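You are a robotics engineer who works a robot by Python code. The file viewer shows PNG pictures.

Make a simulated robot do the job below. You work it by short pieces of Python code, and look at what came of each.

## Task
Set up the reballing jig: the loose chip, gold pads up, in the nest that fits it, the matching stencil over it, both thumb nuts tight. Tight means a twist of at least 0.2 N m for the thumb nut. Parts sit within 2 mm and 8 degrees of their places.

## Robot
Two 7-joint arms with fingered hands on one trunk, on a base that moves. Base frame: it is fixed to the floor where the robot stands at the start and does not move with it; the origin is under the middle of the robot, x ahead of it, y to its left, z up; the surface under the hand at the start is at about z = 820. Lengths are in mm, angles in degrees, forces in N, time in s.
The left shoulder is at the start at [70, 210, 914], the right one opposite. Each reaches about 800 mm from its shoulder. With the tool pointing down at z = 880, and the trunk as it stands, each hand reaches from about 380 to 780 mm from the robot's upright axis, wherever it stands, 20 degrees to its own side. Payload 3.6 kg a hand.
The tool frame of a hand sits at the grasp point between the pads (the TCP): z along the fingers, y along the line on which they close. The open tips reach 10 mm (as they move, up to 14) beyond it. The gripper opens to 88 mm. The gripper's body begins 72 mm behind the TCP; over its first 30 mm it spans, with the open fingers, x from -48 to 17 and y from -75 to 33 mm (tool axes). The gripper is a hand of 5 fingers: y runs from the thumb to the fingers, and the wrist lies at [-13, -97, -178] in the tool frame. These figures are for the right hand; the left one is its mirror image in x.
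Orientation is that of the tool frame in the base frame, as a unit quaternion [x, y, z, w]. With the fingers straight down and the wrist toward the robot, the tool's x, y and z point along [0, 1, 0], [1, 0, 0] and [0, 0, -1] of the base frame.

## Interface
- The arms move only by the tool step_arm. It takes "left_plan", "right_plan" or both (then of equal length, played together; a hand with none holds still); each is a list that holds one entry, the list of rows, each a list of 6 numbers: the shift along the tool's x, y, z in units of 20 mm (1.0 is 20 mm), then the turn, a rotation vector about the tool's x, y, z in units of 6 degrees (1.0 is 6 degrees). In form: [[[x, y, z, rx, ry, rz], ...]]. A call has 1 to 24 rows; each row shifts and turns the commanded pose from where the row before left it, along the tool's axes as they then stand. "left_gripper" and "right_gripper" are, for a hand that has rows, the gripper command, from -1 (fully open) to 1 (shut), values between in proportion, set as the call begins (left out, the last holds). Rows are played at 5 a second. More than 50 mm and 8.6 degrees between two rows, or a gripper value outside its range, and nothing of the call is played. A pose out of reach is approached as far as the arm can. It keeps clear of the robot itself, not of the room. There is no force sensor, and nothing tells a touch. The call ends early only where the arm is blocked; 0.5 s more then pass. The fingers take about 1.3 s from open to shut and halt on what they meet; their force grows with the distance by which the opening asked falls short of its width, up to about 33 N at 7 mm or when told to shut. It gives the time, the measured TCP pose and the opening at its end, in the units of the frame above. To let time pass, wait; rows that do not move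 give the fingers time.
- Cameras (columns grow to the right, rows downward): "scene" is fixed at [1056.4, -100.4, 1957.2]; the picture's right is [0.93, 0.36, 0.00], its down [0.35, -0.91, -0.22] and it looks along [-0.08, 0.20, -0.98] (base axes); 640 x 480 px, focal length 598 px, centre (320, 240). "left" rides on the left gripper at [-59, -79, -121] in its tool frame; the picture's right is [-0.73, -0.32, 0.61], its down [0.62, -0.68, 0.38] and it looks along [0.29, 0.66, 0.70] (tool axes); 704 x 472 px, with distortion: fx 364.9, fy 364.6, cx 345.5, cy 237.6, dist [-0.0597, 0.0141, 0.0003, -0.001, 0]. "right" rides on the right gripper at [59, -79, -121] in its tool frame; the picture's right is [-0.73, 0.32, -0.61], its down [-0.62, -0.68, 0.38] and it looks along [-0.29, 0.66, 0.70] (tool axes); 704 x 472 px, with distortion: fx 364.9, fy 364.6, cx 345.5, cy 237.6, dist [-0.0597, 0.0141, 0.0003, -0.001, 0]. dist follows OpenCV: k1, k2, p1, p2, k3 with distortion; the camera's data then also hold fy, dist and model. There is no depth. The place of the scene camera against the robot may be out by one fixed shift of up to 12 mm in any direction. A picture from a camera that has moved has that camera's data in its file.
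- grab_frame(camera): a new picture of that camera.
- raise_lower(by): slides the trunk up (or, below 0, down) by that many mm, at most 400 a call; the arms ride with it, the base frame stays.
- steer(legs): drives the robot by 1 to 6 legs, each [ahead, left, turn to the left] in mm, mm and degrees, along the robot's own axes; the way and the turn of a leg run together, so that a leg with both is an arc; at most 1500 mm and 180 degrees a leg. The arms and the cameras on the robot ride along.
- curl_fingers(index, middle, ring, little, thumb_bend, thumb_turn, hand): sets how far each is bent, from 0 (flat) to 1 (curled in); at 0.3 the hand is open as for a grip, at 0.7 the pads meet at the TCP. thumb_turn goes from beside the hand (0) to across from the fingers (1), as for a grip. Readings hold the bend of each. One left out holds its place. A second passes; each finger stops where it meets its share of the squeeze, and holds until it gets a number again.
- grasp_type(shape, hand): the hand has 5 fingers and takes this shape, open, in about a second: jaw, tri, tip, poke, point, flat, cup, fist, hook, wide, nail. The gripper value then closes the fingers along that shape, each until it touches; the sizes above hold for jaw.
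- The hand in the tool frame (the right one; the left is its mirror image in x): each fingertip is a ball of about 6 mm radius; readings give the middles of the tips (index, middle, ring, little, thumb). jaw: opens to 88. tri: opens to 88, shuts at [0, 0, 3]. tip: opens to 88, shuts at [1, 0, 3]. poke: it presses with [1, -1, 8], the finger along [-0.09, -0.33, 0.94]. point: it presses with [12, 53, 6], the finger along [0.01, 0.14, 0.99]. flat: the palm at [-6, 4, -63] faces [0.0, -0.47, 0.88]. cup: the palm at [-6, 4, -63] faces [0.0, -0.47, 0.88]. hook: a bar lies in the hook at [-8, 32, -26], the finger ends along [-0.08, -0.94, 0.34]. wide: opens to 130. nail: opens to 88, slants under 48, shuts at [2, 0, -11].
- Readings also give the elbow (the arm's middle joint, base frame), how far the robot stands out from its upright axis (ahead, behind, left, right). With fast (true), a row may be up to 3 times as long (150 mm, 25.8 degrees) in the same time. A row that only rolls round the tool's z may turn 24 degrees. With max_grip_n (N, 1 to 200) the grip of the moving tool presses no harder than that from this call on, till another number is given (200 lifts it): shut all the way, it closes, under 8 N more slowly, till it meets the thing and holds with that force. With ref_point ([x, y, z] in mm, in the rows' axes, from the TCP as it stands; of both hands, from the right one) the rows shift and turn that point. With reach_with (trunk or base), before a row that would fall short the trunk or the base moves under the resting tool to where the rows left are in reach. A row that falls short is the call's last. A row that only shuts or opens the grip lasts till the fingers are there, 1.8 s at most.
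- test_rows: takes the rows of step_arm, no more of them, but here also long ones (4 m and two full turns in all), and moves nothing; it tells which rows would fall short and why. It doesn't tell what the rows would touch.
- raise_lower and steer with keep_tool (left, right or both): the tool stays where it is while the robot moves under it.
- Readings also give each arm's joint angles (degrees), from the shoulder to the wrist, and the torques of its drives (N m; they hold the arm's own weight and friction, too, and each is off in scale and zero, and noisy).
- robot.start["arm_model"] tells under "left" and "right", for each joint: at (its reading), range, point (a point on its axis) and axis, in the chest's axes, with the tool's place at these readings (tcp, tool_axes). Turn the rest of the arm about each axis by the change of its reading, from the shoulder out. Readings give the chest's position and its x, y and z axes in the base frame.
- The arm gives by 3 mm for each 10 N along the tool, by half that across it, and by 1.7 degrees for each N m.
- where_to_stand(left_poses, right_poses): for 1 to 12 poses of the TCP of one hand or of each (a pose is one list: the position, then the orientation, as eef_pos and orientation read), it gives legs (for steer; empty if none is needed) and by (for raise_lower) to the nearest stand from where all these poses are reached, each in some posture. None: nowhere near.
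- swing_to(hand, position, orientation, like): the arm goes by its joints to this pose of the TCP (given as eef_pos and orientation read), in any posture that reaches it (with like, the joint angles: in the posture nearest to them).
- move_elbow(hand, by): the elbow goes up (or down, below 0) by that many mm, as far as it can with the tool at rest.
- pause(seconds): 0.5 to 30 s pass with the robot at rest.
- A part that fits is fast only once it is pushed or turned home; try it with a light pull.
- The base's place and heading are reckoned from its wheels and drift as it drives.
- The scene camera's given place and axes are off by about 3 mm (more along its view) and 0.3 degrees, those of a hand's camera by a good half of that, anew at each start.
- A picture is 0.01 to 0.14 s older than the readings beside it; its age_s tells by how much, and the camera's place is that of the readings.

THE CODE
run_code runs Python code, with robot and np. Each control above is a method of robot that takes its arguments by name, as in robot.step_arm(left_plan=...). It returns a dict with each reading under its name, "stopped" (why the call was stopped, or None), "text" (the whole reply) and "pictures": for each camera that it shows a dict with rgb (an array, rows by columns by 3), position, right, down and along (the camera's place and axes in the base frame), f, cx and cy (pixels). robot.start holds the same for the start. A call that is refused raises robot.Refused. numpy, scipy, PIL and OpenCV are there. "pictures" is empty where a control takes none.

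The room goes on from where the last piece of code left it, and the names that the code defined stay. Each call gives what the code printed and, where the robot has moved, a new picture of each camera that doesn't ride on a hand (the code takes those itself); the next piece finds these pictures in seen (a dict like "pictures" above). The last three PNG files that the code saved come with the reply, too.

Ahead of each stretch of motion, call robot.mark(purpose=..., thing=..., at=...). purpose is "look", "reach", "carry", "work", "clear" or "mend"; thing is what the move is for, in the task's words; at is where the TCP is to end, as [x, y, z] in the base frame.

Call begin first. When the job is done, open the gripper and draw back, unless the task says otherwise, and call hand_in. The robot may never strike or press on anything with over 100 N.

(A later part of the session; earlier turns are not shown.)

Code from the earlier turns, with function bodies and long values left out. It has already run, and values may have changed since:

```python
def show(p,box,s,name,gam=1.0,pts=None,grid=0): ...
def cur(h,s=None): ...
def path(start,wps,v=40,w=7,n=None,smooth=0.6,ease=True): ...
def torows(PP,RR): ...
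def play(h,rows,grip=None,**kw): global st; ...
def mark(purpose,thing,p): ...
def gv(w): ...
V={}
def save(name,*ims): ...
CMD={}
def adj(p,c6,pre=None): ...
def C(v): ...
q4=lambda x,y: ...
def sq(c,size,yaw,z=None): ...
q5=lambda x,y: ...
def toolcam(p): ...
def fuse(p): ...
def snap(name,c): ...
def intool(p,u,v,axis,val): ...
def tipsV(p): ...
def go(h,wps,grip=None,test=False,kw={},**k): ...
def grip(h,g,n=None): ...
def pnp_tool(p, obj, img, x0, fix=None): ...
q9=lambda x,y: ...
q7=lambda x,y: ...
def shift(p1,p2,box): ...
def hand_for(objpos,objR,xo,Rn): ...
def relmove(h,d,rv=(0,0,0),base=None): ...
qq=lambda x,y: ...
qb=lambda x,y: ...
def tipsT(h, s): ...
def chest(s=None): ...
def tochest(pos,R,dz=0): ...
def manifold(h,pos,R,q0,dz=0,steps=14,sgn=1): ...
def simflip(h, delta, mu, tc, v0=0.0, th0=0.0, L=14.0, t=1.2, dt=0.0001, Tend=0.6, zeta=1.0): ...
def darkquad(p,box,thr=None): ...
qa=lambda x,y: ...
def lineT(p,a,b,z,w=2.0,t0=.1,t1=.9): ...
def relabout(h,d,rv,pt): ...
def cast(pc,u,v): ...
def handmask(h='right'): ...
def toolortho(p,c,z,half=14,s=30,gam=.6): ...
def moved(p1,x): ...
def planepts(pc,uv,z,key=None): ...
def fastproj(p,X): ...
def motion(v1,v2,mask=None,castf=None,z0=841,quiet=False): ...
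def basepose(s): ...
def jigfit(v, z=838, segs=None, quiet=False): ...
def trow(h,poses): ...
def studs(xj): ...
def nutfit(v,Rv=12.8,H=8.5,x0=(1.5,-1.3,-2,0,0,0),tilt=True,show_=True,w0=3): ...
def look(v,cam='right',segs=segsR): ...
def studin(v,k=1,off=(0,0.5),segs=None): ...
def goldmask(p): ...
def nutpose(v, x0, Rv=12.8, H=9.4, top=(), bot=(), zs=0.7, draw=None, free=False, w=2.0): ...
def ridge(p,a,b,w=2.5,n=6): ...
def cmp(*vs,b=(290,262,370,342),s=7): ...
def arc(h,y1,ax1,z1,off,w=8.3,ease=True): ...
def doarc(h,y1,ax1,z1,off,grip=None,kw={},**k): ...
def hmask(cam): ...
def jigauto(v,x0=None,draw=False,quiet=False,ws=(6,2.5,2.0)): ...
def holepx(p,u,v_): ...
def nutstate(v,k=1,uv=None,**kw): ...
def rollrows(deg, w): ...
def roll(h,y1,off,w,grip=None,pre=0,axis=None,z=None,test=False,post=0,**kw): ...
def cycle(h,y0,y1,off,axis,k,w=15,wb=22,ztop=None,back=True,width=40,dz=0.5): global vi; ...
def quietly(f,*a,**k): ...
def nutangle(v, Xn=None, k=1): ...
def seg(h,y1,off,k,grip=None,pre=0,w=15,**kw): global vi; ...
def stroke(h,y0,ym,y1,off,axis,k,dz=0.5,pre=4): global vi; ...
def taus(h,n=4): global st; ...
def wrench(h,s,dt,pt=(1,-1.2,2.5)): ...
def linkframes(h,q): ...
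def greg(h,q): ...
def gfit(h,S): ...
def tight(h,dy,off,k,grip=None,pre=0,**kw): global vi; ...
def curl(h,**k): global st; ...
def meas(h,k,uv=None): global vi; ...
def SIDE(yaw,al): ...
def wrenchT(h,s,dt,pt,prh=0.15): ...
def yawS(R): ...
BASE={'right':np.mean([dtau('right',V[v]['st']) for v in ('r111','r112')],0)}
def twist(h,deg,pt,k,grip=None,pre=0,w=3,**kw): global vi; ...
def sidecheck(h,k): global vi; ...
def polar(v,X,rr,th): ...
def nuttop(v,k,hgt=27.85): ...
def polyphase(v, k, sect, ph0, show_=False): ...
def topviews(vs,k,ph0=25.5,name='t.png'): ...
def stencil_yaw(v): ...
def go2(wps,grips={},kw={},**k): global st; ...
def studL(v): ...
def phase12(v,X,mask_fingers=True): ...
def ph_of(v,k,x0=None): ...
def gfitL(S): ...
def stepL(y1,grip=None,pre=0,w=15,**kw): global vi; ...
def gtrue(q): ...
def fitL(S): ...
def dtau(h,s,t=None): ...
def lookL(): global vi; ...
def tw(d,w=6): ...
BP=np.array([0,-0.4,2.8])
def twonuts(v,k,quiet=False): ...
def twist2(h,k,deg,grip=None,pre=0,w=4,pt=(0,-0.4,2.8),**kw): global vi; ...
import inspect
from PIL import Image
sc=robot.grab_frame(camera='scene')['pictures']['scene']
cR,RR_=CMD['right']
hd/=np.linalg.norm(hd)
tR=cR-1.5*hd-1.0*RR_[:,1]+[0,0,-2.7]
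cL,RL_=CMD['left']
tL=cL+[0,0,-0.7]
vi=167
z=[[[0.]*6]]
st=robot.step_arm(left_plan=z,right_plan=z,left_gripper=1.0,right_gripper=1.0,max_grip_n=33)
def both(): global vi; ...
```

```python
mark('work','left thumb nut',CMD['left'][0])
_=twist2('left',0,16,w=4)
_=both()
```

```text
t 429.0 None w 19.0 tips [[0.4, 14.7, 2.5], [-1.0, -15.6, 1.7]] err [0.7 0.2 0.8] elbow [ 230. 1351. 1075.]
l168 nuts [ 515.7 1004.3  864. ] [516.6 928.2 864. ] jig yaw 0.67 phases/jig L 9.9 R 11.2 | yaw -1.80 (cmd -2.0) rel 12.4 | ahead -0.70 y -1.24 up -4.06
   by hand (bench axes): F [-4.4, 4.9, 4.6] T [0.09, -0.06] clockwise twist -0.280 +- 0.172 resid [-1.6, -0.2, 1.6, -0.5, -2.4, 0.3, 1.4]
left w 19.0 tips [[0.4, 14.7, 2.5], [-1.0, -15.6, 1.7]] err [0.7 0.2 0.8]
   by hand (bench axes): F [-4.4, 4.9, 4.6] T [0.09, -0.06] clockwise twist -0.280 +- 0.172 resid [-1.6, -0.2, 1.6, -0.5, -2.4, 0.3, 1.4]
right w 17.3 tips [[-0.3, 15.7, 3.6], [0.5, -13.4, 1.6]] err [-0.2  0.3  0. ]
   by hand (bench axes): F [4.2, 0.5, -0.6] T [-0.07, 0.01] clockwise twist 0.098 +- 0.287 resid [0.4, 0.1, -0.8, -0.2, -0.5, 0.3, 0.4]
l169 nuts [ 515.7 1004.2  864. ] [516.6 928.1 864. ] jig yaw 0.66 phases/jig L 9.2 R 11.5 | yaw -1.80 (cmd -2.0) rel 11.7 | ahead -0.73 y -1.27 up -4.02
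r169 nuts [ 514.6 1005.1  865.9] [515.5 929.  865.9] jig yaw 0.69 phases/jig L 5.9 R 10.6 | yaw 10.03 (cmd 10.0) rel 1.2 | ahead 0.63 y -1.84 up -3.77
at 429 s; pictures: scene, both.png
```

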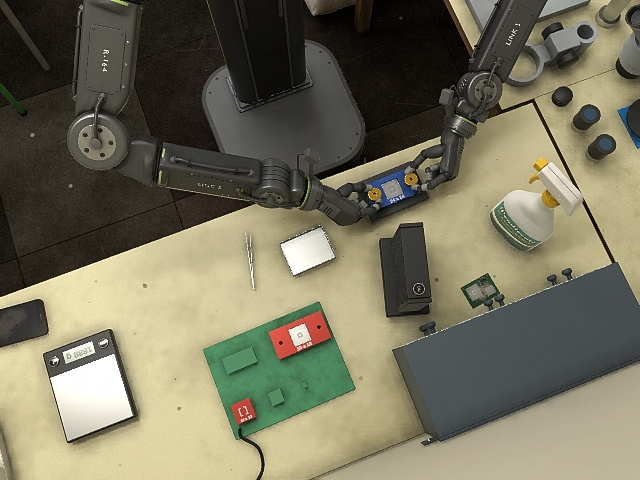

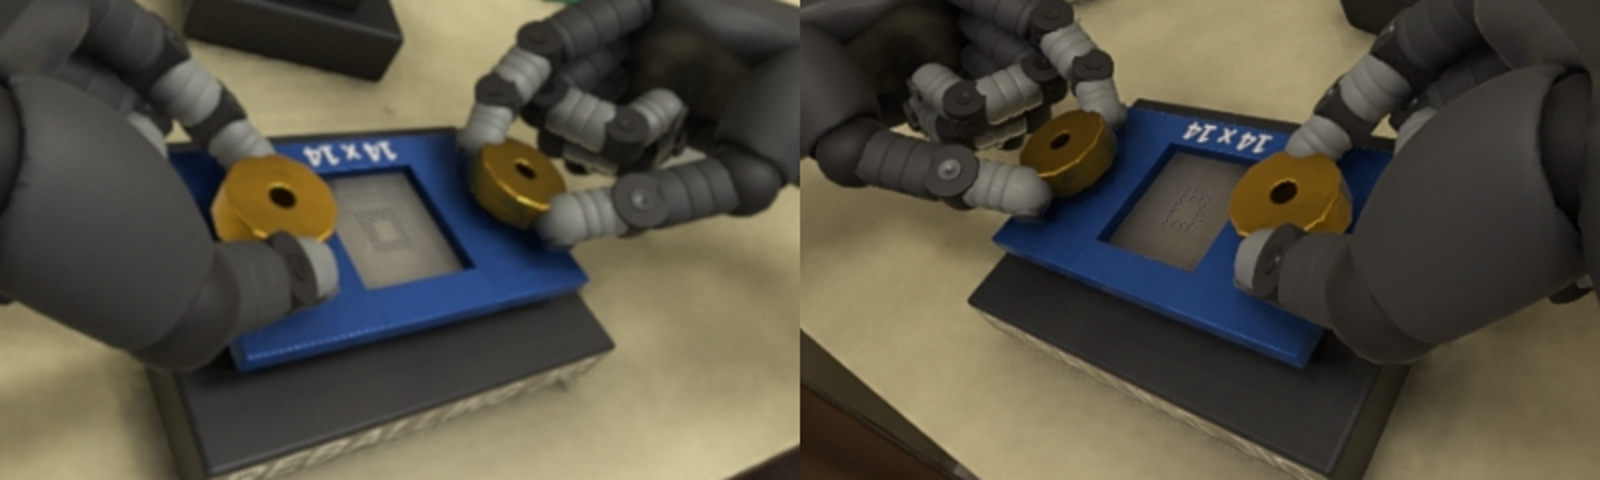

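```python
_=twist2('left',0,14,w=4)
_=both()
```

```text
t 430.3 None w 19.8 tips [[-0.2, 15.6, 2.0], [2.4, -12.7, 0.5]] err [1.  4.1 2.6] elbow [ 258. 1341. 1086.]
l170 nuts [ 516.1 1004.2  864.1] [516.8 928.1 864.1] jig yaw 0.51 phases/jig L 2.2 R 14.0 | yaw -15.90 (cmd -16.0) rel 18.6 | ahead -4.10 y -2.43 up -3.20
   by hand (bench axes): F [2.4, -8.8, 0.1] T [-0.17, 0.06] clockwise twist 0.325 +- 0.184 resid [-0.9, 0.5, 1.9, 1.0, -1.8, -0.4, 0.8]
left w 19.8 tips [[-0.2, 15.6, 2.0], [2.4, -12.7, 0.5]] err [1.  4.1 2.6]
   by hand (bench axes): F [2.4, -8.8, 0.1] T [-0.17, 0.06] clockwise twist 0.325 +- 0.184 resid [-0.9, 0.5, 1.9, 1.0, -1.8, -0.4, 0.8]
right w 17.3 tips [[-0.3, 15.7, 3.6], [0.5, -13.4, 1.6]] err [ 1.5  1.3 -1.6]
   by hand (bench axes): F [2.7, -0.2, 1.4] T [-0.05, 0.21] clockwise twist -0.228 +- 0.286 resid [-2.6, 0.1, 1.9, 0.1, -1.2, 0.2, 0.3]
l171 nuts [ 516.1 1004.2  864.1] [516.8 928.1 864.1] jig yaw 0.51 phases/jig L 2.4 R 16.4 | yaw -15.90 (cmd -16.0) rel 18.8 | ahead -4.11 y -2.45 up -3.19
r171 nuts [ 516.  1005.7  865.4] [516.8 929.6 865.4] jig yaw 0.59 phases/jig L 3.8 R 9.9 | yaw 9.97 (cmd 10.0) rel 0.5 | ahead 0.82 y -1.75 up -3.98
at 430 s; pictures: scene, both.png
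```

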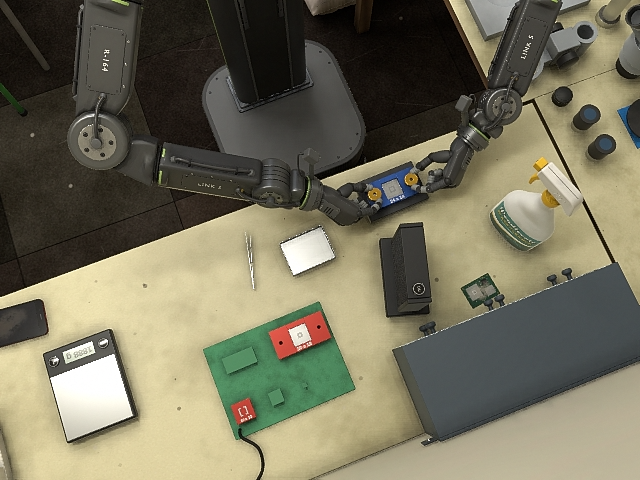

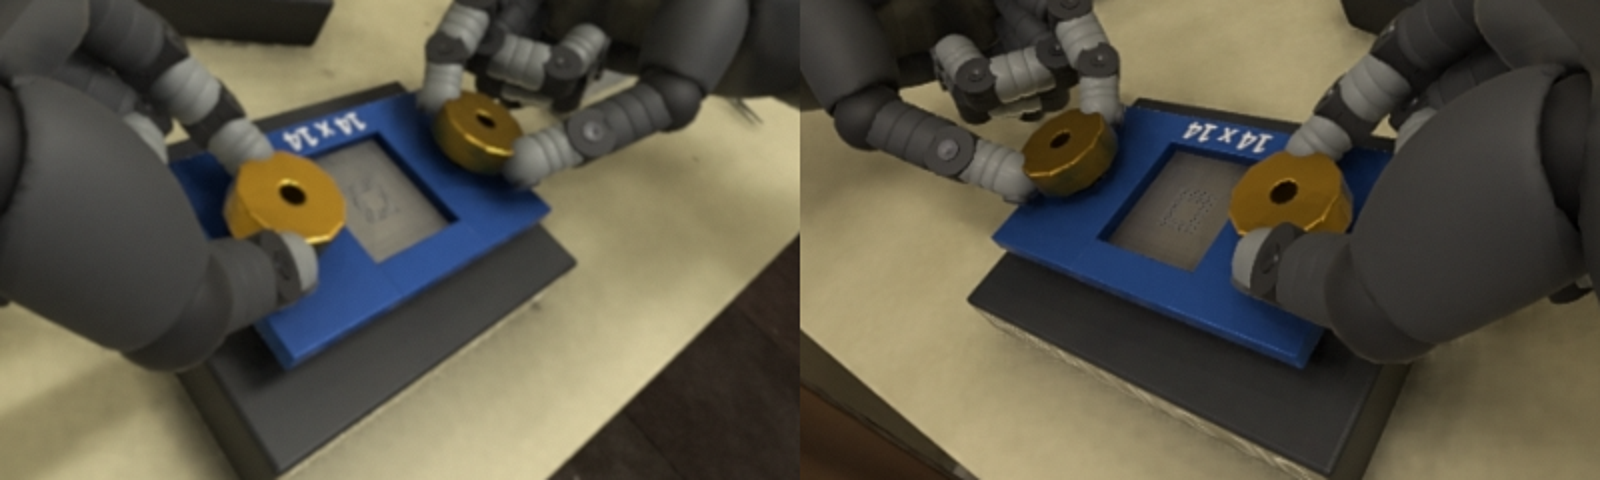

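```python
mark('work','right thumb nut',CMD['right'][0])
st=robot.step_arm(left_plan=[[[0.]*6]],left_gripper=1.0,max_grip_n=18)
print(st['time'],st['stopped']); _=both()
```

```text
431.0 None
left w 19.1 tips [[0.5, 15.4, 2.3], [1.3, -14.0, 1.1]] err [0.7 2.8 4.1]
   by hand (bench axes): F [-0.1, -8.8, 0.3] T [-0.26, -0.04] clockwise twist 0.212 +- 0.183 resid [0.1, 0.5, 1.5, 1.3, -2.8, -0.5, 1.5]
right w 17.3 tips [[-0.3, 15.7, 3.6], [0.5, -13.4, 1.6]] err [ 1.6  1.3 -1.6]
   by hand (bench axes): F [4.1, 1.0, 0.1] T [0.03, 0.07] clockwise twist 0.014 +- 0.285 resid [-0.1, 0.1, 0.0, 0.2, -0.8, -0.0, 0.3]
l172 nuts [ 515.6 1004.   864.8] [516.4 927.9 864.8] jig yaw 0.61 phases/jig L 1.9 R 15.2 | yaw -16.22 (cmd -16.0) rel 18.7 | ahead -4.14 y -1.47 up -3.26
r172 nuts [ 515.9 1005.9  865.2] [516.8 929.8 865.2] jig yaw 0.65 phases/jig L 2.3 R 10.0 | yaw 10.06 (cmd 10.0) rel 0.6 | ahead 0.58 y -1.82 up -3.80
at 431 s; pictures: scene, both.png
```

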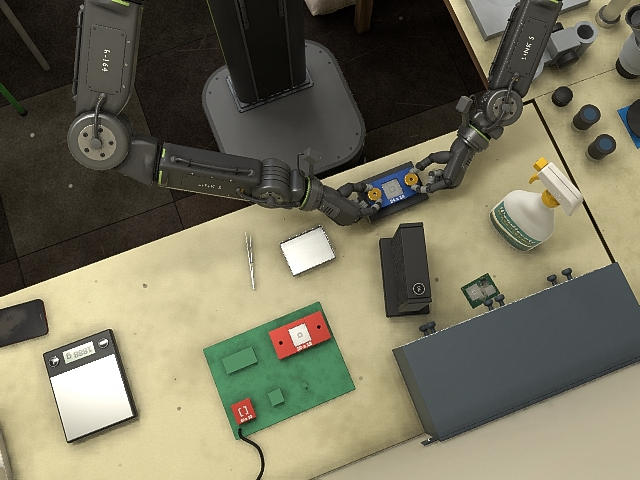

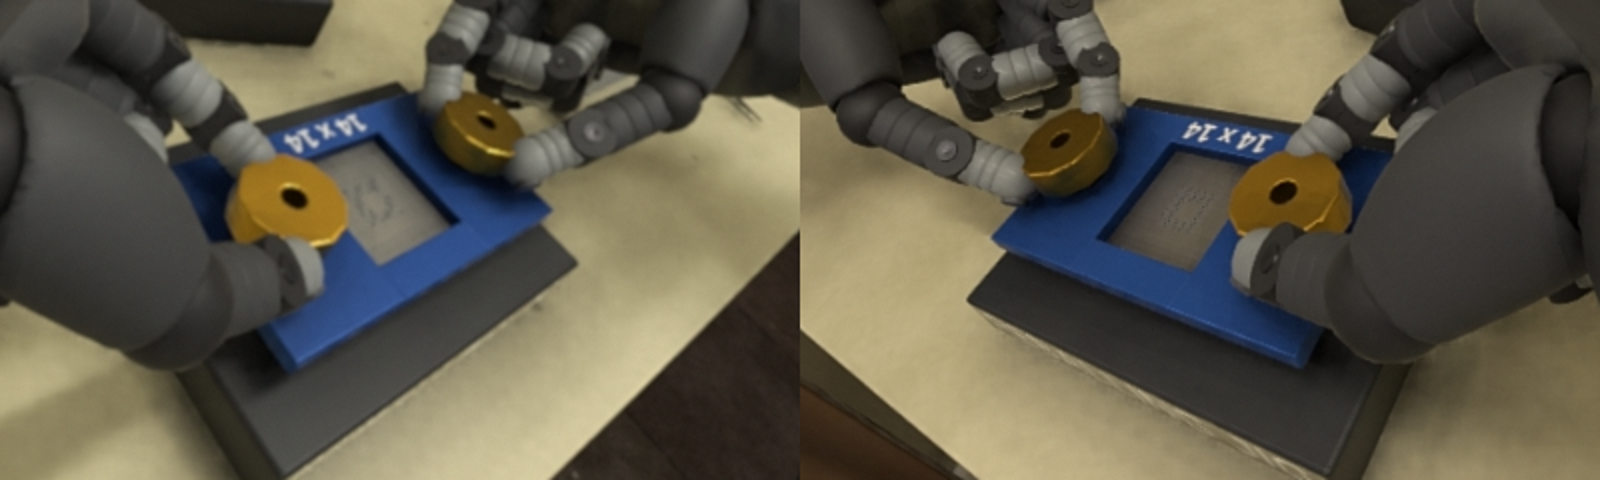

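```python
_=twist2('right',1,16,w=4,grip=1.0,max_grip_n=33)
_=both()
```

```text
t 432.4 None w 18.6 tips [[0.7, 18.6, 2.7], [-1.9, -12.3, 0.4]] err [-0.5  1.5  0. ] elbow [226. 539. 953.]
r173 nuts [ 515.  1005.9  866.1] [515.8 929.8 866.1] jig yaw 0.56 phases/jig L 3.0 R 6.9 | yaw -5.20 (cmd -6.0) rel 12.6 | ahead 0.77 y -3.63 up -4.36
   by hand (bench axes): F [2.7, -0.5, -3.3] T [-0.1, -0.11] clockwise twist 0.772 +- 0.184 resid [0.2, 0.1, 0.0, -0.3, 0.4, 0.1, -0.0]
left w 19.1 tips [[-0.5, 15.0, 2.9], [1.5, -14.4, 1.6]] err [0.9 2.8 4.3]
   by hand (bench axes): F [-2.5, -8.2, 0.6] T [-0.22, -0.13] clockwise twist -0.073 +- 0.184 resid [0.5, 0.3, 0.9, 0.9, -2.6, -0.3, 1.6]
right w 18.6 tips [[0.7, 18.6, 2.7], [-1.9, -12.3, 0.4]] err [-0.5  1.5  0. ]
   by hand (bench axes): F [2.7, -0.5, -3.3] T [-0.1, -0.11] clockwise twist 0.772 +- 0.184 resid [0.2, 0.1, 0.0, -0.3, 0.4, 0.1, -0.0]
l174 nuts [ 515.5 1004.2  865. ] [516.2 928.1 865. ] jig yaw 0.52 phases/jig L 1.4 R 7.1 | yaw -16.25 (cmd -16.0) rel 18.2 | ahead -3.98 y -1.18 up -3.23
r174 nuts [ 515.  1005.9  866.1] [515.8 929.8 866.1] jig yaw 0.55 phases/jig L 3.2 R 7.0 | yaw -5.20 (cmd -6.0) rel 12.7 | ahead 0.78 y -3.62 up -4.37
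at 432 s; pictures: scene, both.png
```

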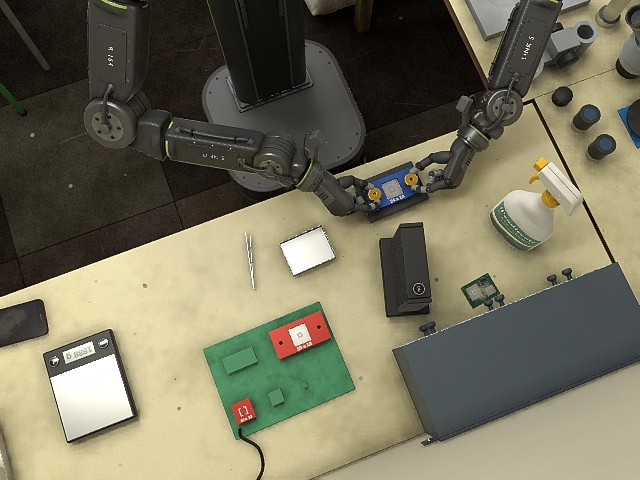

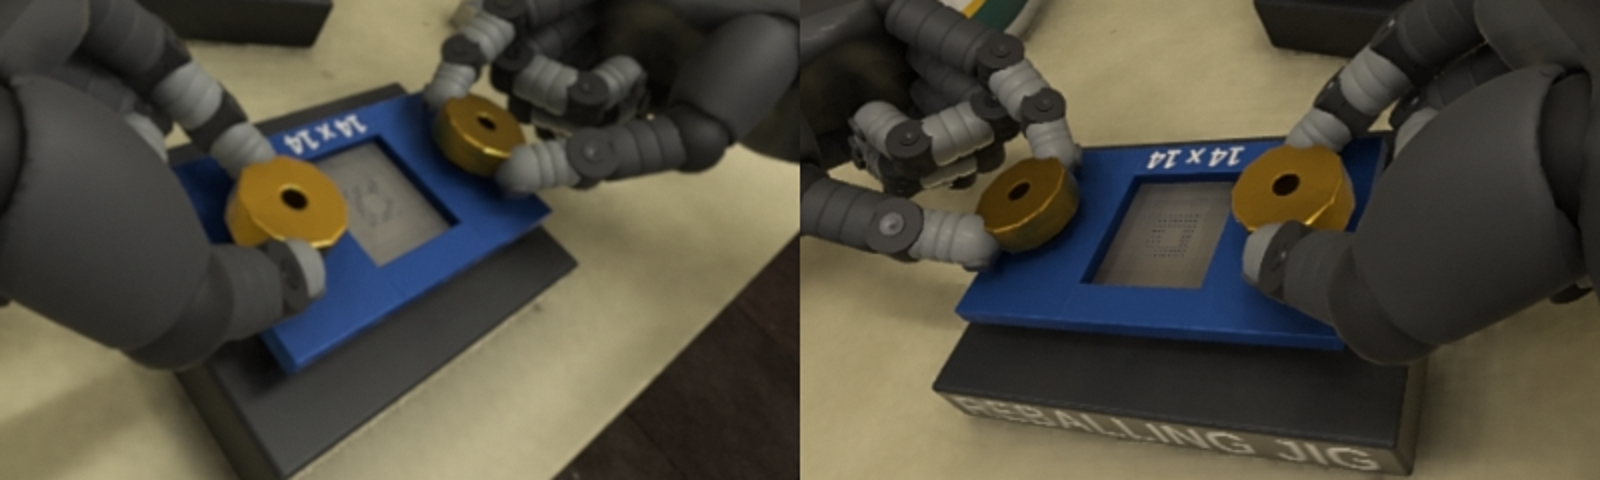

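```python
_=twist2('right',1,14,w=4,max_grip_n=33)
_=both()
```

```text
t 433.7 None w 18.7 tips [[-0.6, 18.1, 3.0], [-1.9, -12.3, 0.4]] err [-0.3  3.1 -1.3] elbow [184. 582. 916.]
r175 nuts [ 514.7 1006.4  865.5] [515.3 930.3 865.5] jig yaw 0.42 phases/jig L 1.3 R 26.7 | yaw -18.83 (cmd -20.0) rel 16.0 | ahead 1.01 y -3.26 up -4.45
   by hand (bench axes): F [1.4, -3.2, -2.5] T [-0.04, -0.04] clockwise twist 0.611 +- 0.156 resid [-0.4, -0.3, 0.6, -0.0, 0.2, 0.0, -0.1]
left w 19.1 tips [[-0.5, 15.0, 2.9], [1.5, -14.4, 1.6]] err [0.9 2.8 4.2]
   by hand (bench axes): F [-3.4, -6.8, 1.5] T [-0.21, -0.15] clockwise twist -0.151 +- 0.184 resid [0.4, 0.2, 1.1, 0.8, -2.7, -0.3, 1.6]
right w 18.7 tips [[-0.6, 18.1, 3.0], [-1.9, -12.3, 0.4]] err [-0.3  3.1 -1.3]
   by hand (bench axes): F [1.4, -3.2, -2.5] T [-0.04, -0.04] clockwise twist 0.611 +- 0.156 resid [-0.4, -0.3, 0.6, -0.0, 0.2, 0.0, -0.1]
l176 nuts [ 515.5 1004.   864.8] [516.3 927.9 864.8] jig yaw 0.58 phases/jig L 1.1 R 26.2 | yaw -16.25 (cmd -16.0) rel 17.9 | ahead -4.16 y -1.24 up -3.15
r176 nuts [ 514.7 1006.4  865.5] [515.3 930.3 865.5] jig yaw 0.42 phases/jig L 1.3 R 26.6 | yaw -18.83 (cmd -20.0) rel 15.8 | ahead 1.03 y -3.25 up -4.48
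at 434 s; pictures: scene, both.png
```

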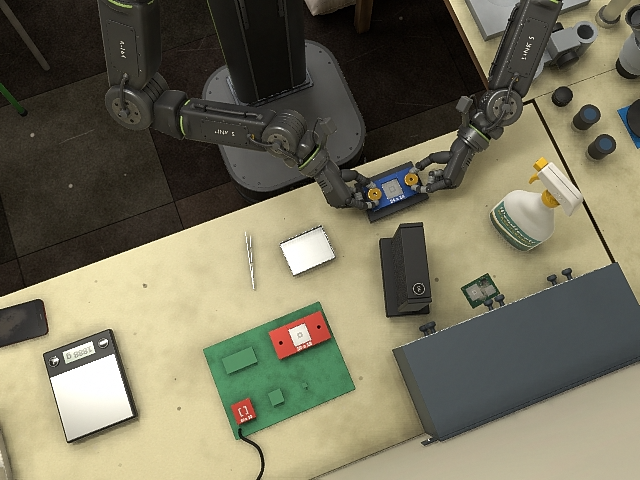

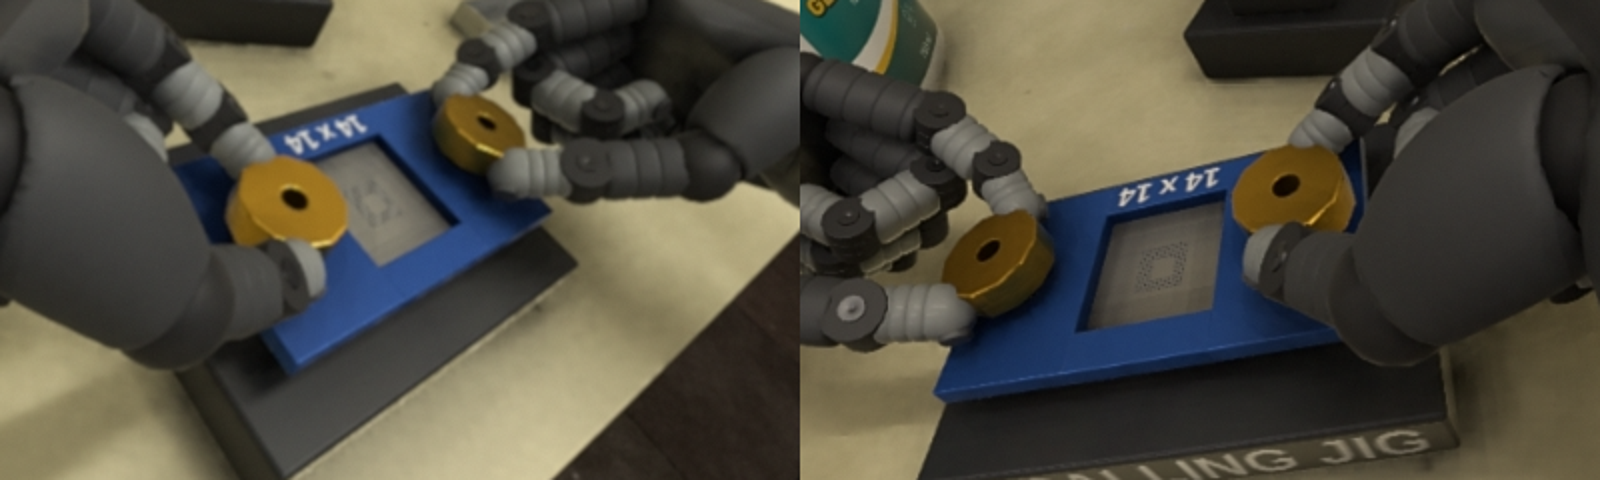

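```python
s_before=st
Rl=SIDE(-3,-60); hd=Rl[:,2]*[1,1,0]; hd/=np.linalg.norm(hd)
tl=np.array([515.6,1004.0,864.8])+1.0*hd+[0,0,-4.5]-Rl@np.array(BP)-np.array([0,0.4,1.8])
print(CMD['left'][0],tl)
mark('reach','left thumb nut',tl)
st=robot.step_arm(left_plan=[[[0.]*6]],left_gripper=float(gv(38)),right_plan=[[[0.]*6]],right_gripper=1.0,max_grip_n=20)
print(st['time'],st['stopped'],st['left_gripper_width'])
s_open=st
go('left',[(tl,Rl)])
_=both()
```

```text
[ 515.4 1007.8  859.7] [ 516.1 1005.   859.9]
435.3 None 38.0
left t 436.6 stopped None pos [ 514.8 1006.8  862.2] yaw -3.3 zaxis [ -3.1 -49.5 -28.6] w 38.1 
  q [52.1, 58.1, -87.8, 101.4, -9.3, 3.2, 141.8] tau [9.75, 5.54, 4.78, 2.19, 0.14, 0.11, -0.05] 
  tips [[0.5, 24.7, 2.7], [8.0, -3.3, -39.9], [20.8, -5.3, -47.2], [30.0, -6.8, -52.2], [0.4, -25.8, 2.9]] elbow [ 234.  1348.  1076.2]
  cmd [ 516.1 1005.   859.9] err [-1.2  1.8  2.3]
left w 38.1 tips [[0.5, 24.7, 2.7], [0.4, -25.8, 2.9]] err [-1.2  1.8  2.3]
   by hand (bench axes): F [-2.5, 1.0, 1.1] T [0.04, -0.14] clockwise twist -0.472 +- 0.174 resid [1.1, -0.1, -0.8, -0.3, -2.6, 0.1, 1.7]
right w 16.3 tips [[-0.6, 13.9, 2.5], [1.7, -15.0, 1.8]] err [-0.6 -3.5 -1.9]
   by hand (bench axes): F [1.0, 6.2, 0.3] T [0.03, 0.07] clockwise twist 0.001 +- 0.156 resid [-1.2, -0.8, 1.0, -0.0, -0.2, 0.1, -0.2]
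l177 nuts [ 515.7 1005.4  864.1] [516.5 929.3 864.1] jig yaw 0.61 phases/jig L 3.2 R 27.4 | yaw -3.38 (cmd -3.0) rel 7.2 | ahead 2.10 y -1.27 up -3.52
r177 nuts [ 514.4 1005.1  865.1] [515.1 929.  865.1] jig yaw 0.51 phases/jig L 1.5 R 26.0 | yaw -19.84 (cmd -20.0) rel 16.4 | ahead -4.16 y -0.24 up -5.77
at 437 s; pictures: scene, both.png
```

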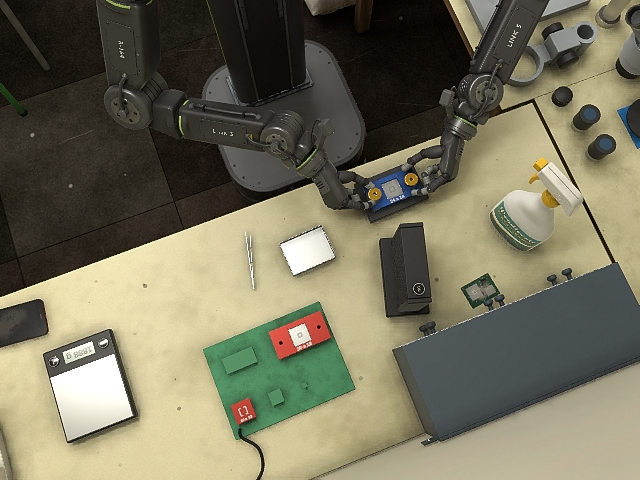

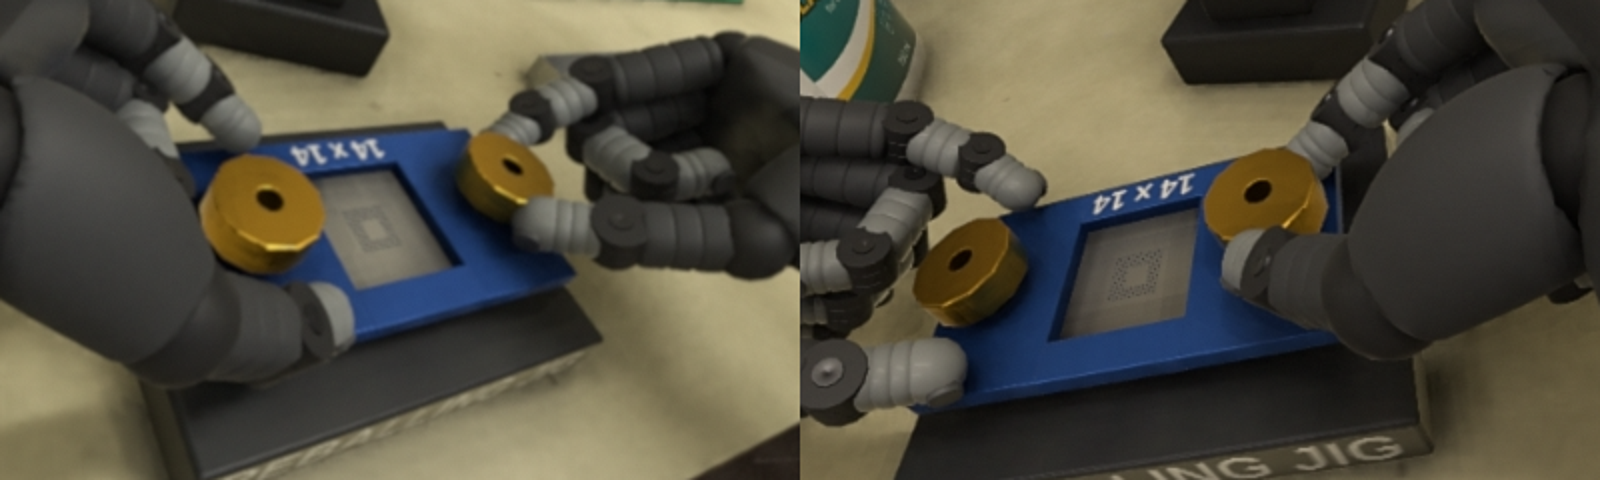

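```python
c,R=CMD['left']; hd=R[:,2]*[1,1,0]; hd/=np.linalg.norm(hd)
tl=c-1.3*hd+1.0*R[:,1]+[0,0,-0.9]
mark('work','left thumb nut',tl)
PP=np.array([c,tl]); rows=torows(PP,[R,R])+[[0.]*6]*5
quietly(play,'left',rows,1.0,max_grip_n=33); CMD['left']=(tl,R)
print(st['time'],st['stopped']); s_grip=st
_=both()
```

```text
left t 438.4 stopped None pos [ 514.2 1004.4  860. ] yaw -3.6 zaxis [ -3.3 -49.6 -28.5] w 15.3 
  q [51.9, 57.7, -87.7, 100.9, -9.3, 3.6, 141.6] tau [12.65, 9.33, 5.95, -0.3, 0.18, -0.79, -0.02] 
438.4 None
left w 15.3 tips [[-1.7, 13.7, 2.9], [-0.2, -13.7, 2.7]] err [-3.  -1.8  1. ]
   by hand (bench axes): F [0.1, 8.2, 3.9] T [0.08, -0.06] clockwise twist -0.343 +- 0.175 resid [-1.8, -0.2, 1.8, -0.4, -2.4, 0.2, 1.4]
right w 16.6 tips [[-0.6, 13.9, 2.5], [1.0, -14.1, 1.8]] err [ 0.1 -3.3 -0.3]
   by hand (bench axes): F [0.8, 4.0, 0.1] T [-0.02, 0.11] clockwise twist -0.059 +- 0.156 resid [-1.7, -0.8, 1.2, -0.2, -0.3, 0.4, -0.1]
l178 nuts [ 515.9 1006.1  863.9] [516.2 930.  863.9] jig yaw 0.21 phases/jig L 0.5 R 26.4 | yaw -3.61 (cmd -3.0) rel 4.4 | ahead 5.23 y -2.28 up -5.02
r178 nuts [ 515.3 1007.3  866.5] [515.3 931.2 866.5] jig yaw 0.03 phases/jig L 3.2 R 25.5 | yaw -19.84 (cmd -20.0) rel 15.3 | ahead -4.58 y -0.02 up -5.75
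at 438 s; pictures: scene, both.png
```

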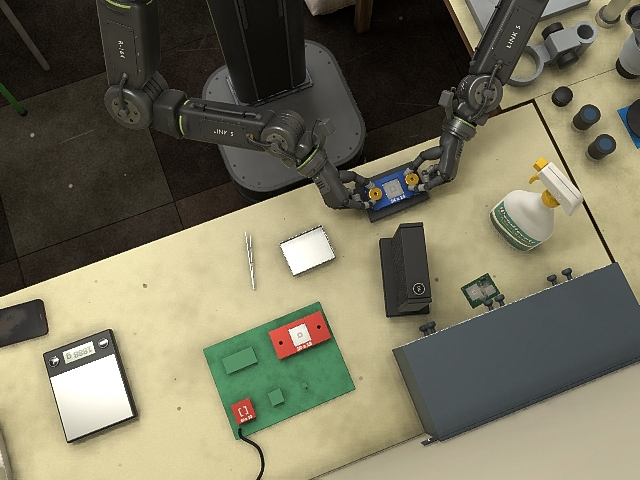

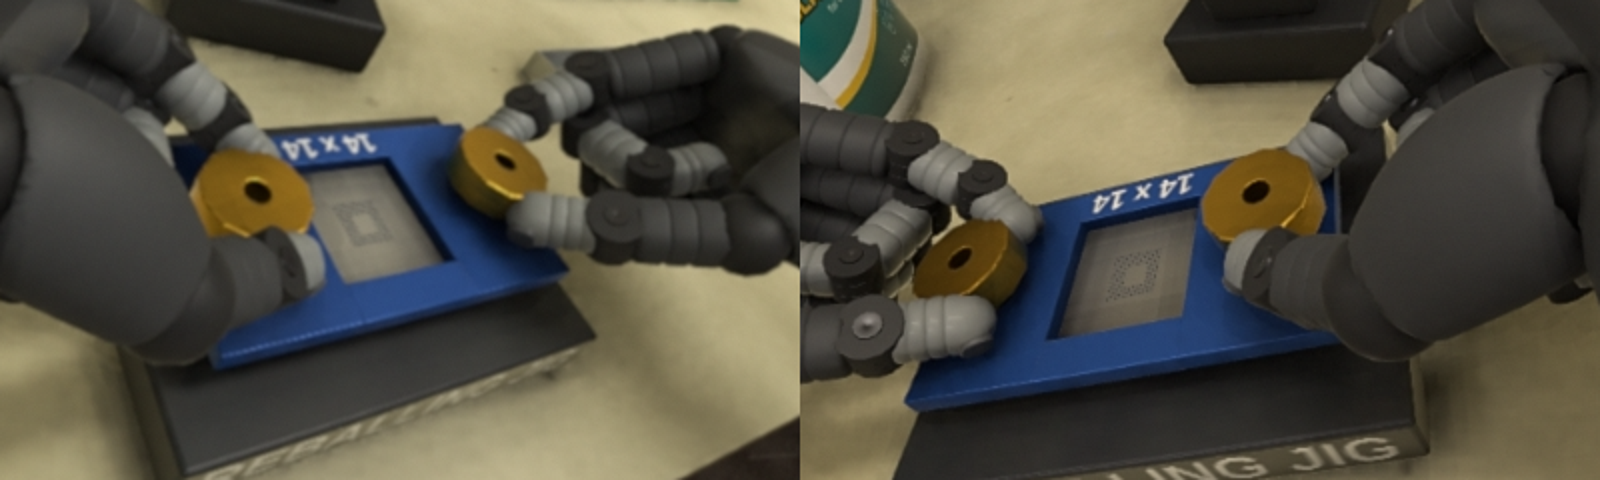

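```python
_=twist2('left',0,12,w=4,pt=(0,-1.5,0.0),max_grip_n=33)
s_tw1=st
_=both()
```

```text
t 439.6 None w 16.7 tips [[0.1, 12.6, 2.0], [0.3, -11.3, 0.5]] err [-1.1 -2.1  2.4] elbow [ 264. 1339. 1087.]
l179 nuts [ 518.9 1008.2  864.6] [516.7 932.1 864.6] jig yaw -1.66 phases/jig L 2.5 R 26.8 | yaw -15.40 (cmd -15.0) rel 16.3 | ahead 7.94 y -2.25 up -4.89
   by hand (bench axes): F [-1.1, 6.3, 5.6] T [-0.0, -0.22] clockwise twist -0.534 +- 0.181 resid [-1.4, -0.2, 2.2, -0.4, -1.9, 0.2, 1.3]
left w 16.7 tips [[0.1, 12.6, 2.0], [0.3, -11.3, 0.5]] err [-1.1 -2.1  2.4]
   by hand (bench axes): F [-1.0, 6.3, 5.6] T [-0.0, -0.22] clockwise twist -0.531 +- 0.183 resid [-1.4, -0.3, 2.2, -0.4, -1.9, 0.2, 1.3]
right w 17.0 tips [[-0.6, 13.9, 2.5], [1.0, -15.6, 3.4]] err [-1.2 -0.8 -1.7]
   by hand (bench axes): F [-2.0, -1.5, 0.7] T [0.05, 0.1] clockwise twist -0.206 +- 0.156 resid [-1.9, -1.4, 1.7, -0.0, -0.2, 0.1, -0.3]
l180 nuts [ 518.9 1008.2  864.6] [516.7 932.1 864.6] jig yaw -1.66 phases/jig L 2.1 R 26.7 | yaw -15.40 (cmd -15.0) rel 15.8 | ahead 7.93 y -2.25 up -4.89
r180 nuts [ 516.2 1009.4  865.9] [513.7 933.3 865.9] jig yaw -1.89 phases/jig L 2.9 R 26.5 | yaw -19.82 (cmd -20.0) rel 14.4 | ahead -5.06 y 0.59 up -5.69
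at 440 s; pictures: scene, both.png
```

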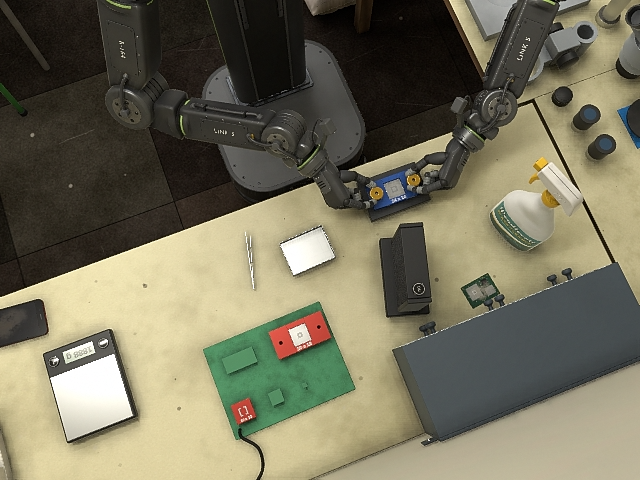

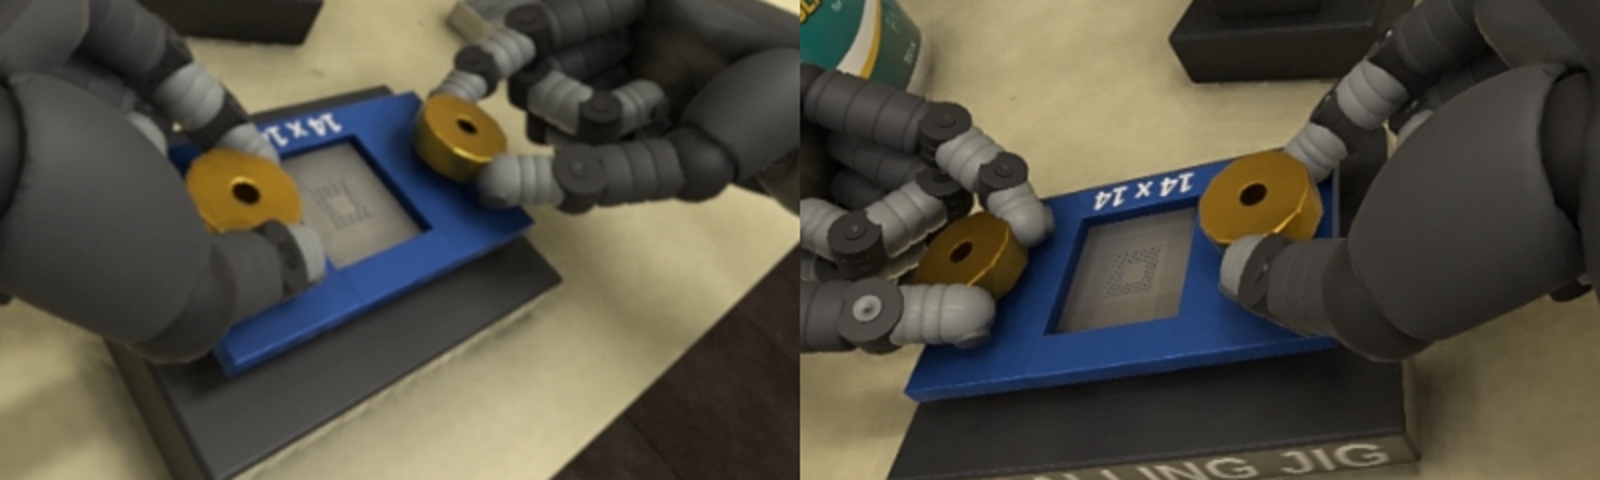

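```python
Rl=SIDE(-6,-60); hd=Rl[:,2]*[1,1,0]; hd/=np.linalg.norm(hd)
tl=np.array([518.6,1008.1,864.5])-0.5*hd+[0,0,-4.4]-Rl@np.array(BP)-np.array([-1.0,1.0,2.2])
print(CMD['left'][0],tl)
mark('mend','left thumb nut',tl)
st=robot.step_arm(left_plan=[[[0.]*6]],left_gripper=float(gv(38)))
print(st['time'],st['stopped'],st['left_gripper_width'],'yaw',yawS(cur('left')[1]))
go('left',[(tl,Rl)])
s_free=st
_=both()
```

```text
[ 517.1 1005.9  859. ] [ 520.3 1010.   859.3]
441.2 None 40.1 yaw -15.518039902481556
left t 442.4 stopped None pos [ 519.5 1012.1  860.2] yaw -6.3 zaxis [ -5.5 -49.4 -28.5] w 40.1 
  q [54.8, 57.4, -90.2, 98.0, -8.6, 8.5, 141.2] tau [10.16, 5.8, 4.84, 1.85, 0.2, 0.24, -0.1] 
  tips [[0.1, 24.8, 3.2], [7.4, -3.3, -39.9], [21.1, -6.4, -46.1], [31.2, -6.5, -52.0], [-0.6, -26.3, 1.3]] elbow [ 245.3 1347.1 1082.2]
  cmd [ 520.3 1010.   859.3] err [-0.8  2.1  0.9]
left w 40.1 tips [[0.1, 24.8, 3.2], [-0.6, -26.3, 1.3]] err [-0.8  2.1  0.9]
   by hand (bench axes): F [-3.1, 2.2, 1.6] T [-0.03, -0.19] clockwise twist -0.397 +- 0.179 resid [1.4, -0.1, -0.6, -0.0, -2.9, 0.0, 2.0]
right w 16.9 tips [[-0.6, 13.9, 2.5], [1.1, -16.1, 1.5]] err [-1.1 -0.7 -1.6]
   by hand (bench axes): F [-2.4, -0.3, 0.0] T [-0.02, 0.11] clockwise twist -0.104 +- 0.156 resid [-1.4, -0.6, 0.8, -0.2, -0.4, 0.4, -0.1]
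l181 nuts [ 518.4 1008.3  864.3] [516.1 932.2 864.3] jig yaw -1.67 phases/jig L 3.0 R 28.6 | yaw -6.28 (cmd -6.0) rel 7.6 | ahead 0.45 y -0.02 up -5.11
r181 nuts [ 516.3 1009.4  866. ] [513.7 933.3 866. ] jig yaw -1.91 phases/jig L 2.1 R 27.4 | yaw -19.83 (cmd -20.0) rel 15.4 | ahead -4.89 y 0.56 up -5.65
at 442 s; pictures: scene, both.png
```

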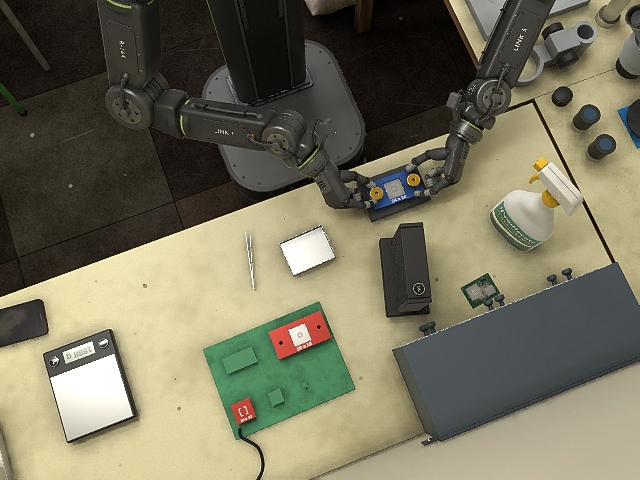

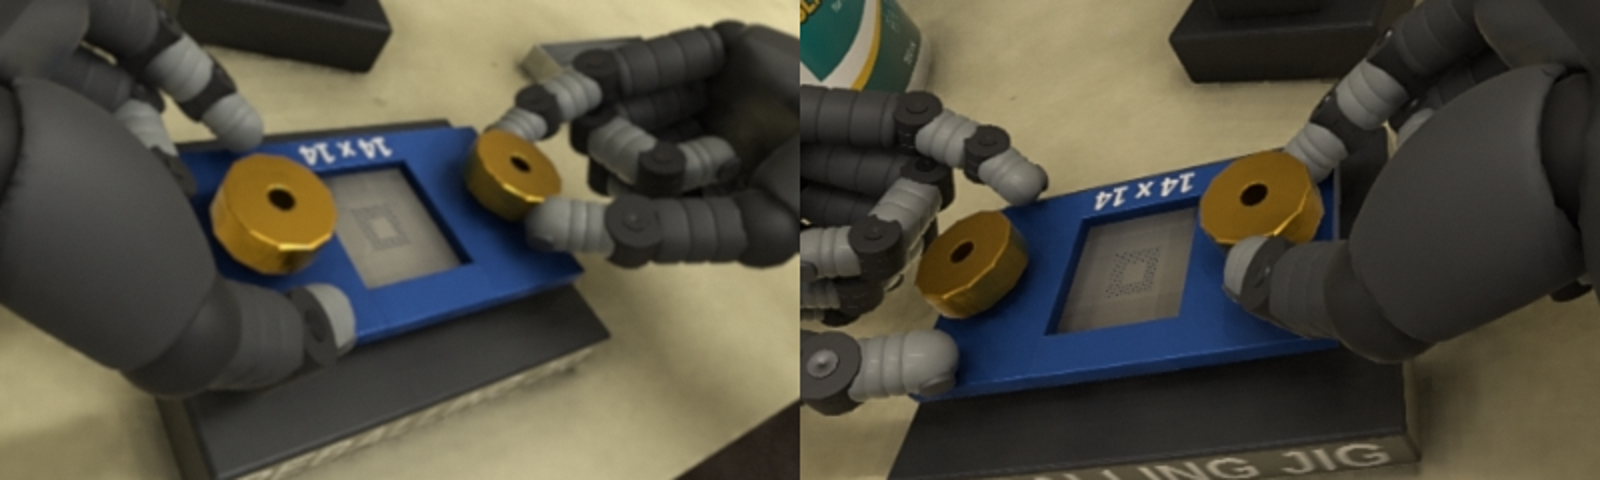

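```python
c,R=CMD['left']; hd=R[:,2]*[1,1,0]; hd/=np.linalg.norm(hd)
tl=c-1.1*hd+[0,0,0.7]
mark('work','left thumb nut',tl)
quietly(play,'left',torows(np.array([c,tl]),[R,R]),gv(30)); CMD['left']=(tl,R)
s_free=st; print('free yaw',yawS(cur('left')[1]),'err',cur('left')[0]-tl)
snap('lt','left'); twonuts('lt',0)
st=robot.step_arm(left_plan=[[[0.]*6]],left_gripper=1.0,max_grip_n=33)
print(st['time'],st['stopped']); s_grip=st
_=both()
```

```text
left t 443.1 stopped None pos [ 518.7 1011.6  862. ] yaw -6.3 zaxis [ -5.5 -49.4 -28.5] w 27.8 
  q [55.1, 57.6, -90.4, 98.2, -8.6, 8.4, 141.3] tau [10.62, 5.18, 4.52, 1.83, 0.12, 0.27, -0.07] 
free yaw -6.261205344884576 err [-1.7  0.6  2. ]
lt nuts [ 518.5 1008.6  864.6] [516.4 932.5 864.6] jig yaw -1.63 phases/jig L 2.2 R 26.3 | yaw -6.32 (cmd -6.0) rel 6.9 | ahead 0.42 y -0.53 up -3.68
444.1 None
left w 18.5 tips [[-2.3, 14.4, 1.2], [0.9, -14.5, 1.5]] err [-2.7 -4.1  1.4]
   by hand (bench axes): F [1.4, 6.6, 1.0] T [-0.07, -0.02] clockwise twist -0.169 +- 0.178 resid [-0.4, 0.1, 0.9, 0.3, -2.2, -0.1, 1.2]
right w 15.0 tips [[0.8, 13.0, 3.5], [-0.5, -13.8, 2.4]] err [-0.6 -1.2 -1.2]
   by hand (bench axes): F [1.2, 1.8, 0.9] T [0.05, 0.1] clockwise twist -0.294 +- 0.156 resid [-2.3, -1.6, 2.0, -0.0, -0.2, 0.2, -0.4]
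l182 nuts [ 518.5 1008.1  863.5] [516.3 932.1 863.5] jig yaw -1.69 phases/jig L 1.3 R 27.6 | yaw -6.65 (cmd -6.0) rel 6.3 | ahead 4.14 y -1.38 up -3.28
r182 nuts [ 517.4 1009.2  866.2] [515.1 933.1 866.2] jig yaw -1.74 phases/jig L 2.2 R 27.0 | yaw -19.83 (cmd -20.0) rel 15.1 | ahead -6.40 y 0.42 up -5.81
at 444 s; pictures: scene, both.png
```

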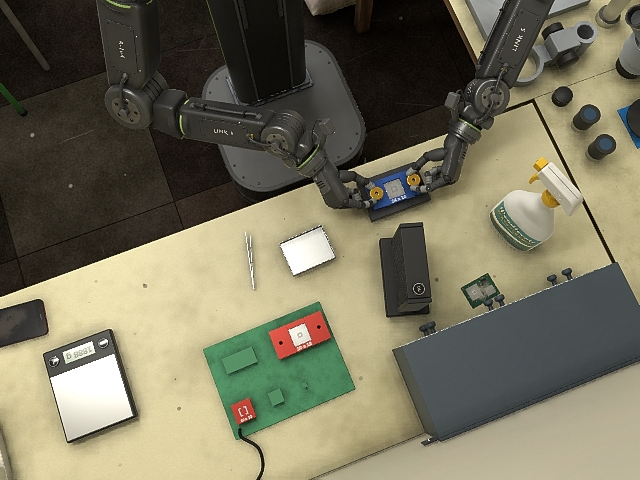

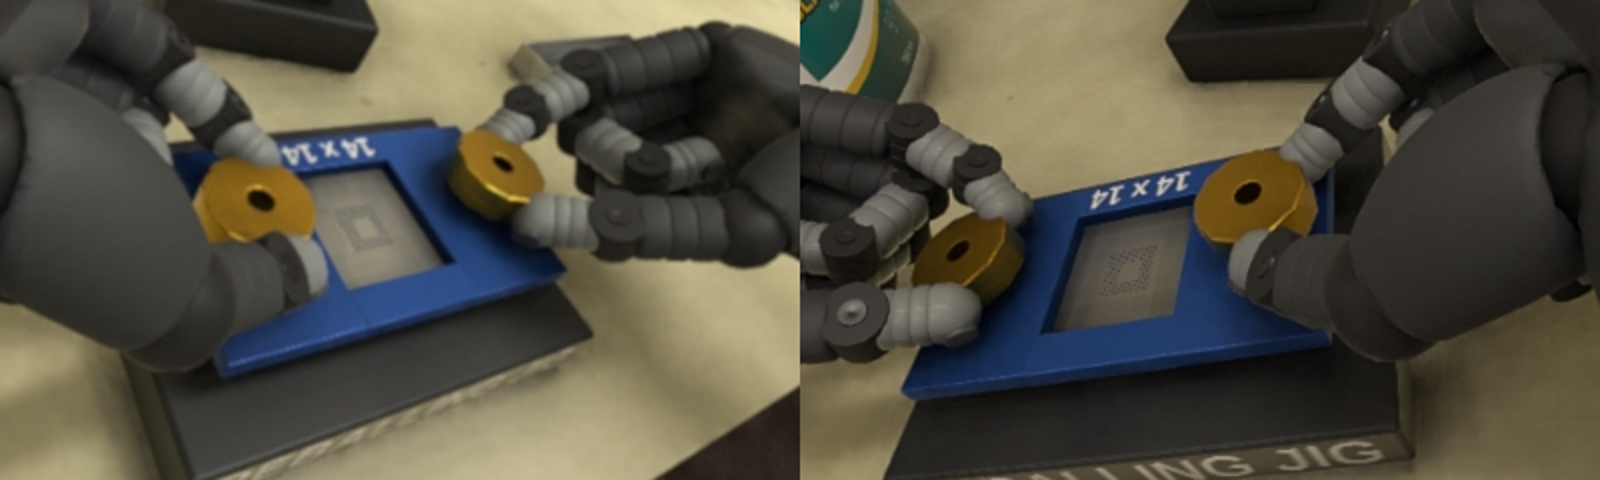

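```python
W={}
for h,sg,end in (('left',1,(455,1065,945)),('right',-1,(460,865,945))):
    c,R=CMD[h]; hd=R[:,2]*[1,1,0]; hd/=np.linalg.norm(hd)
    W[h]=[(c+[0,0,20]-4*hd,R,14),(np.array(end,float),SIDE(-6 if h=='left' else -10,-60*sg),25)]
n=max(len(path(CMD[h],w)[0])-1 for h,w in W.items())
P={h:path(CMD[h],w,n=n) for h,w in W.items()}
A={h+'_plan':[[[0.]*6]*2+torows(*P[h])] for h in P}
for h in P: print(h,P[h][0].round(0).tolist())
print(robot.test_rows(**A)['text'][:600])
```

```text
left [[520.0, 1011.0, 860.0], [520.0, 1012.0, 863.0], [520.0, 1014.0, 873.0], [513.0, 1021.0, 887.0], [499.0, 1031.0, 901.0], [484.0, 1043.0, 916.0], [469.0, 1054.0, 931.0], [459.0, 1062.0, 941.0], [455.0, 1065.0, 945.0]]
right [[513.0, 927.0, 863.0], [513.0, 926.0, 866.0], [512.0, 924.0, 875.0], [506.0, 917.0, 888.0], [495.0, 905.0, 903.0], [483.0, 891.0, 917.0], [471.0, 878.0, 932.0], [463.0, 868.0, 942.0], [460.0, 865.0, 945.0]]
every row is in reach
left fingertips at the last pose, as now bent (base frame): [[1101.0, 366.0, 947.0], [1128.0, 407.0, 964.0], [1136.0, 416.0, 955.0], [1143.0, 421.0, 949.0], [1086.0, 390.0, 947.0]]
right fingertips at the last pose, as now bent (base frame): [[960.0, 229.0, 944.0], [910.0, 216.0, 963.0], [899.0, 211.0, 954.0], [892.0, 206.0, 947.0], [944.0, 251.0, 943.0]]
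at 444 s; pictures: scene
```

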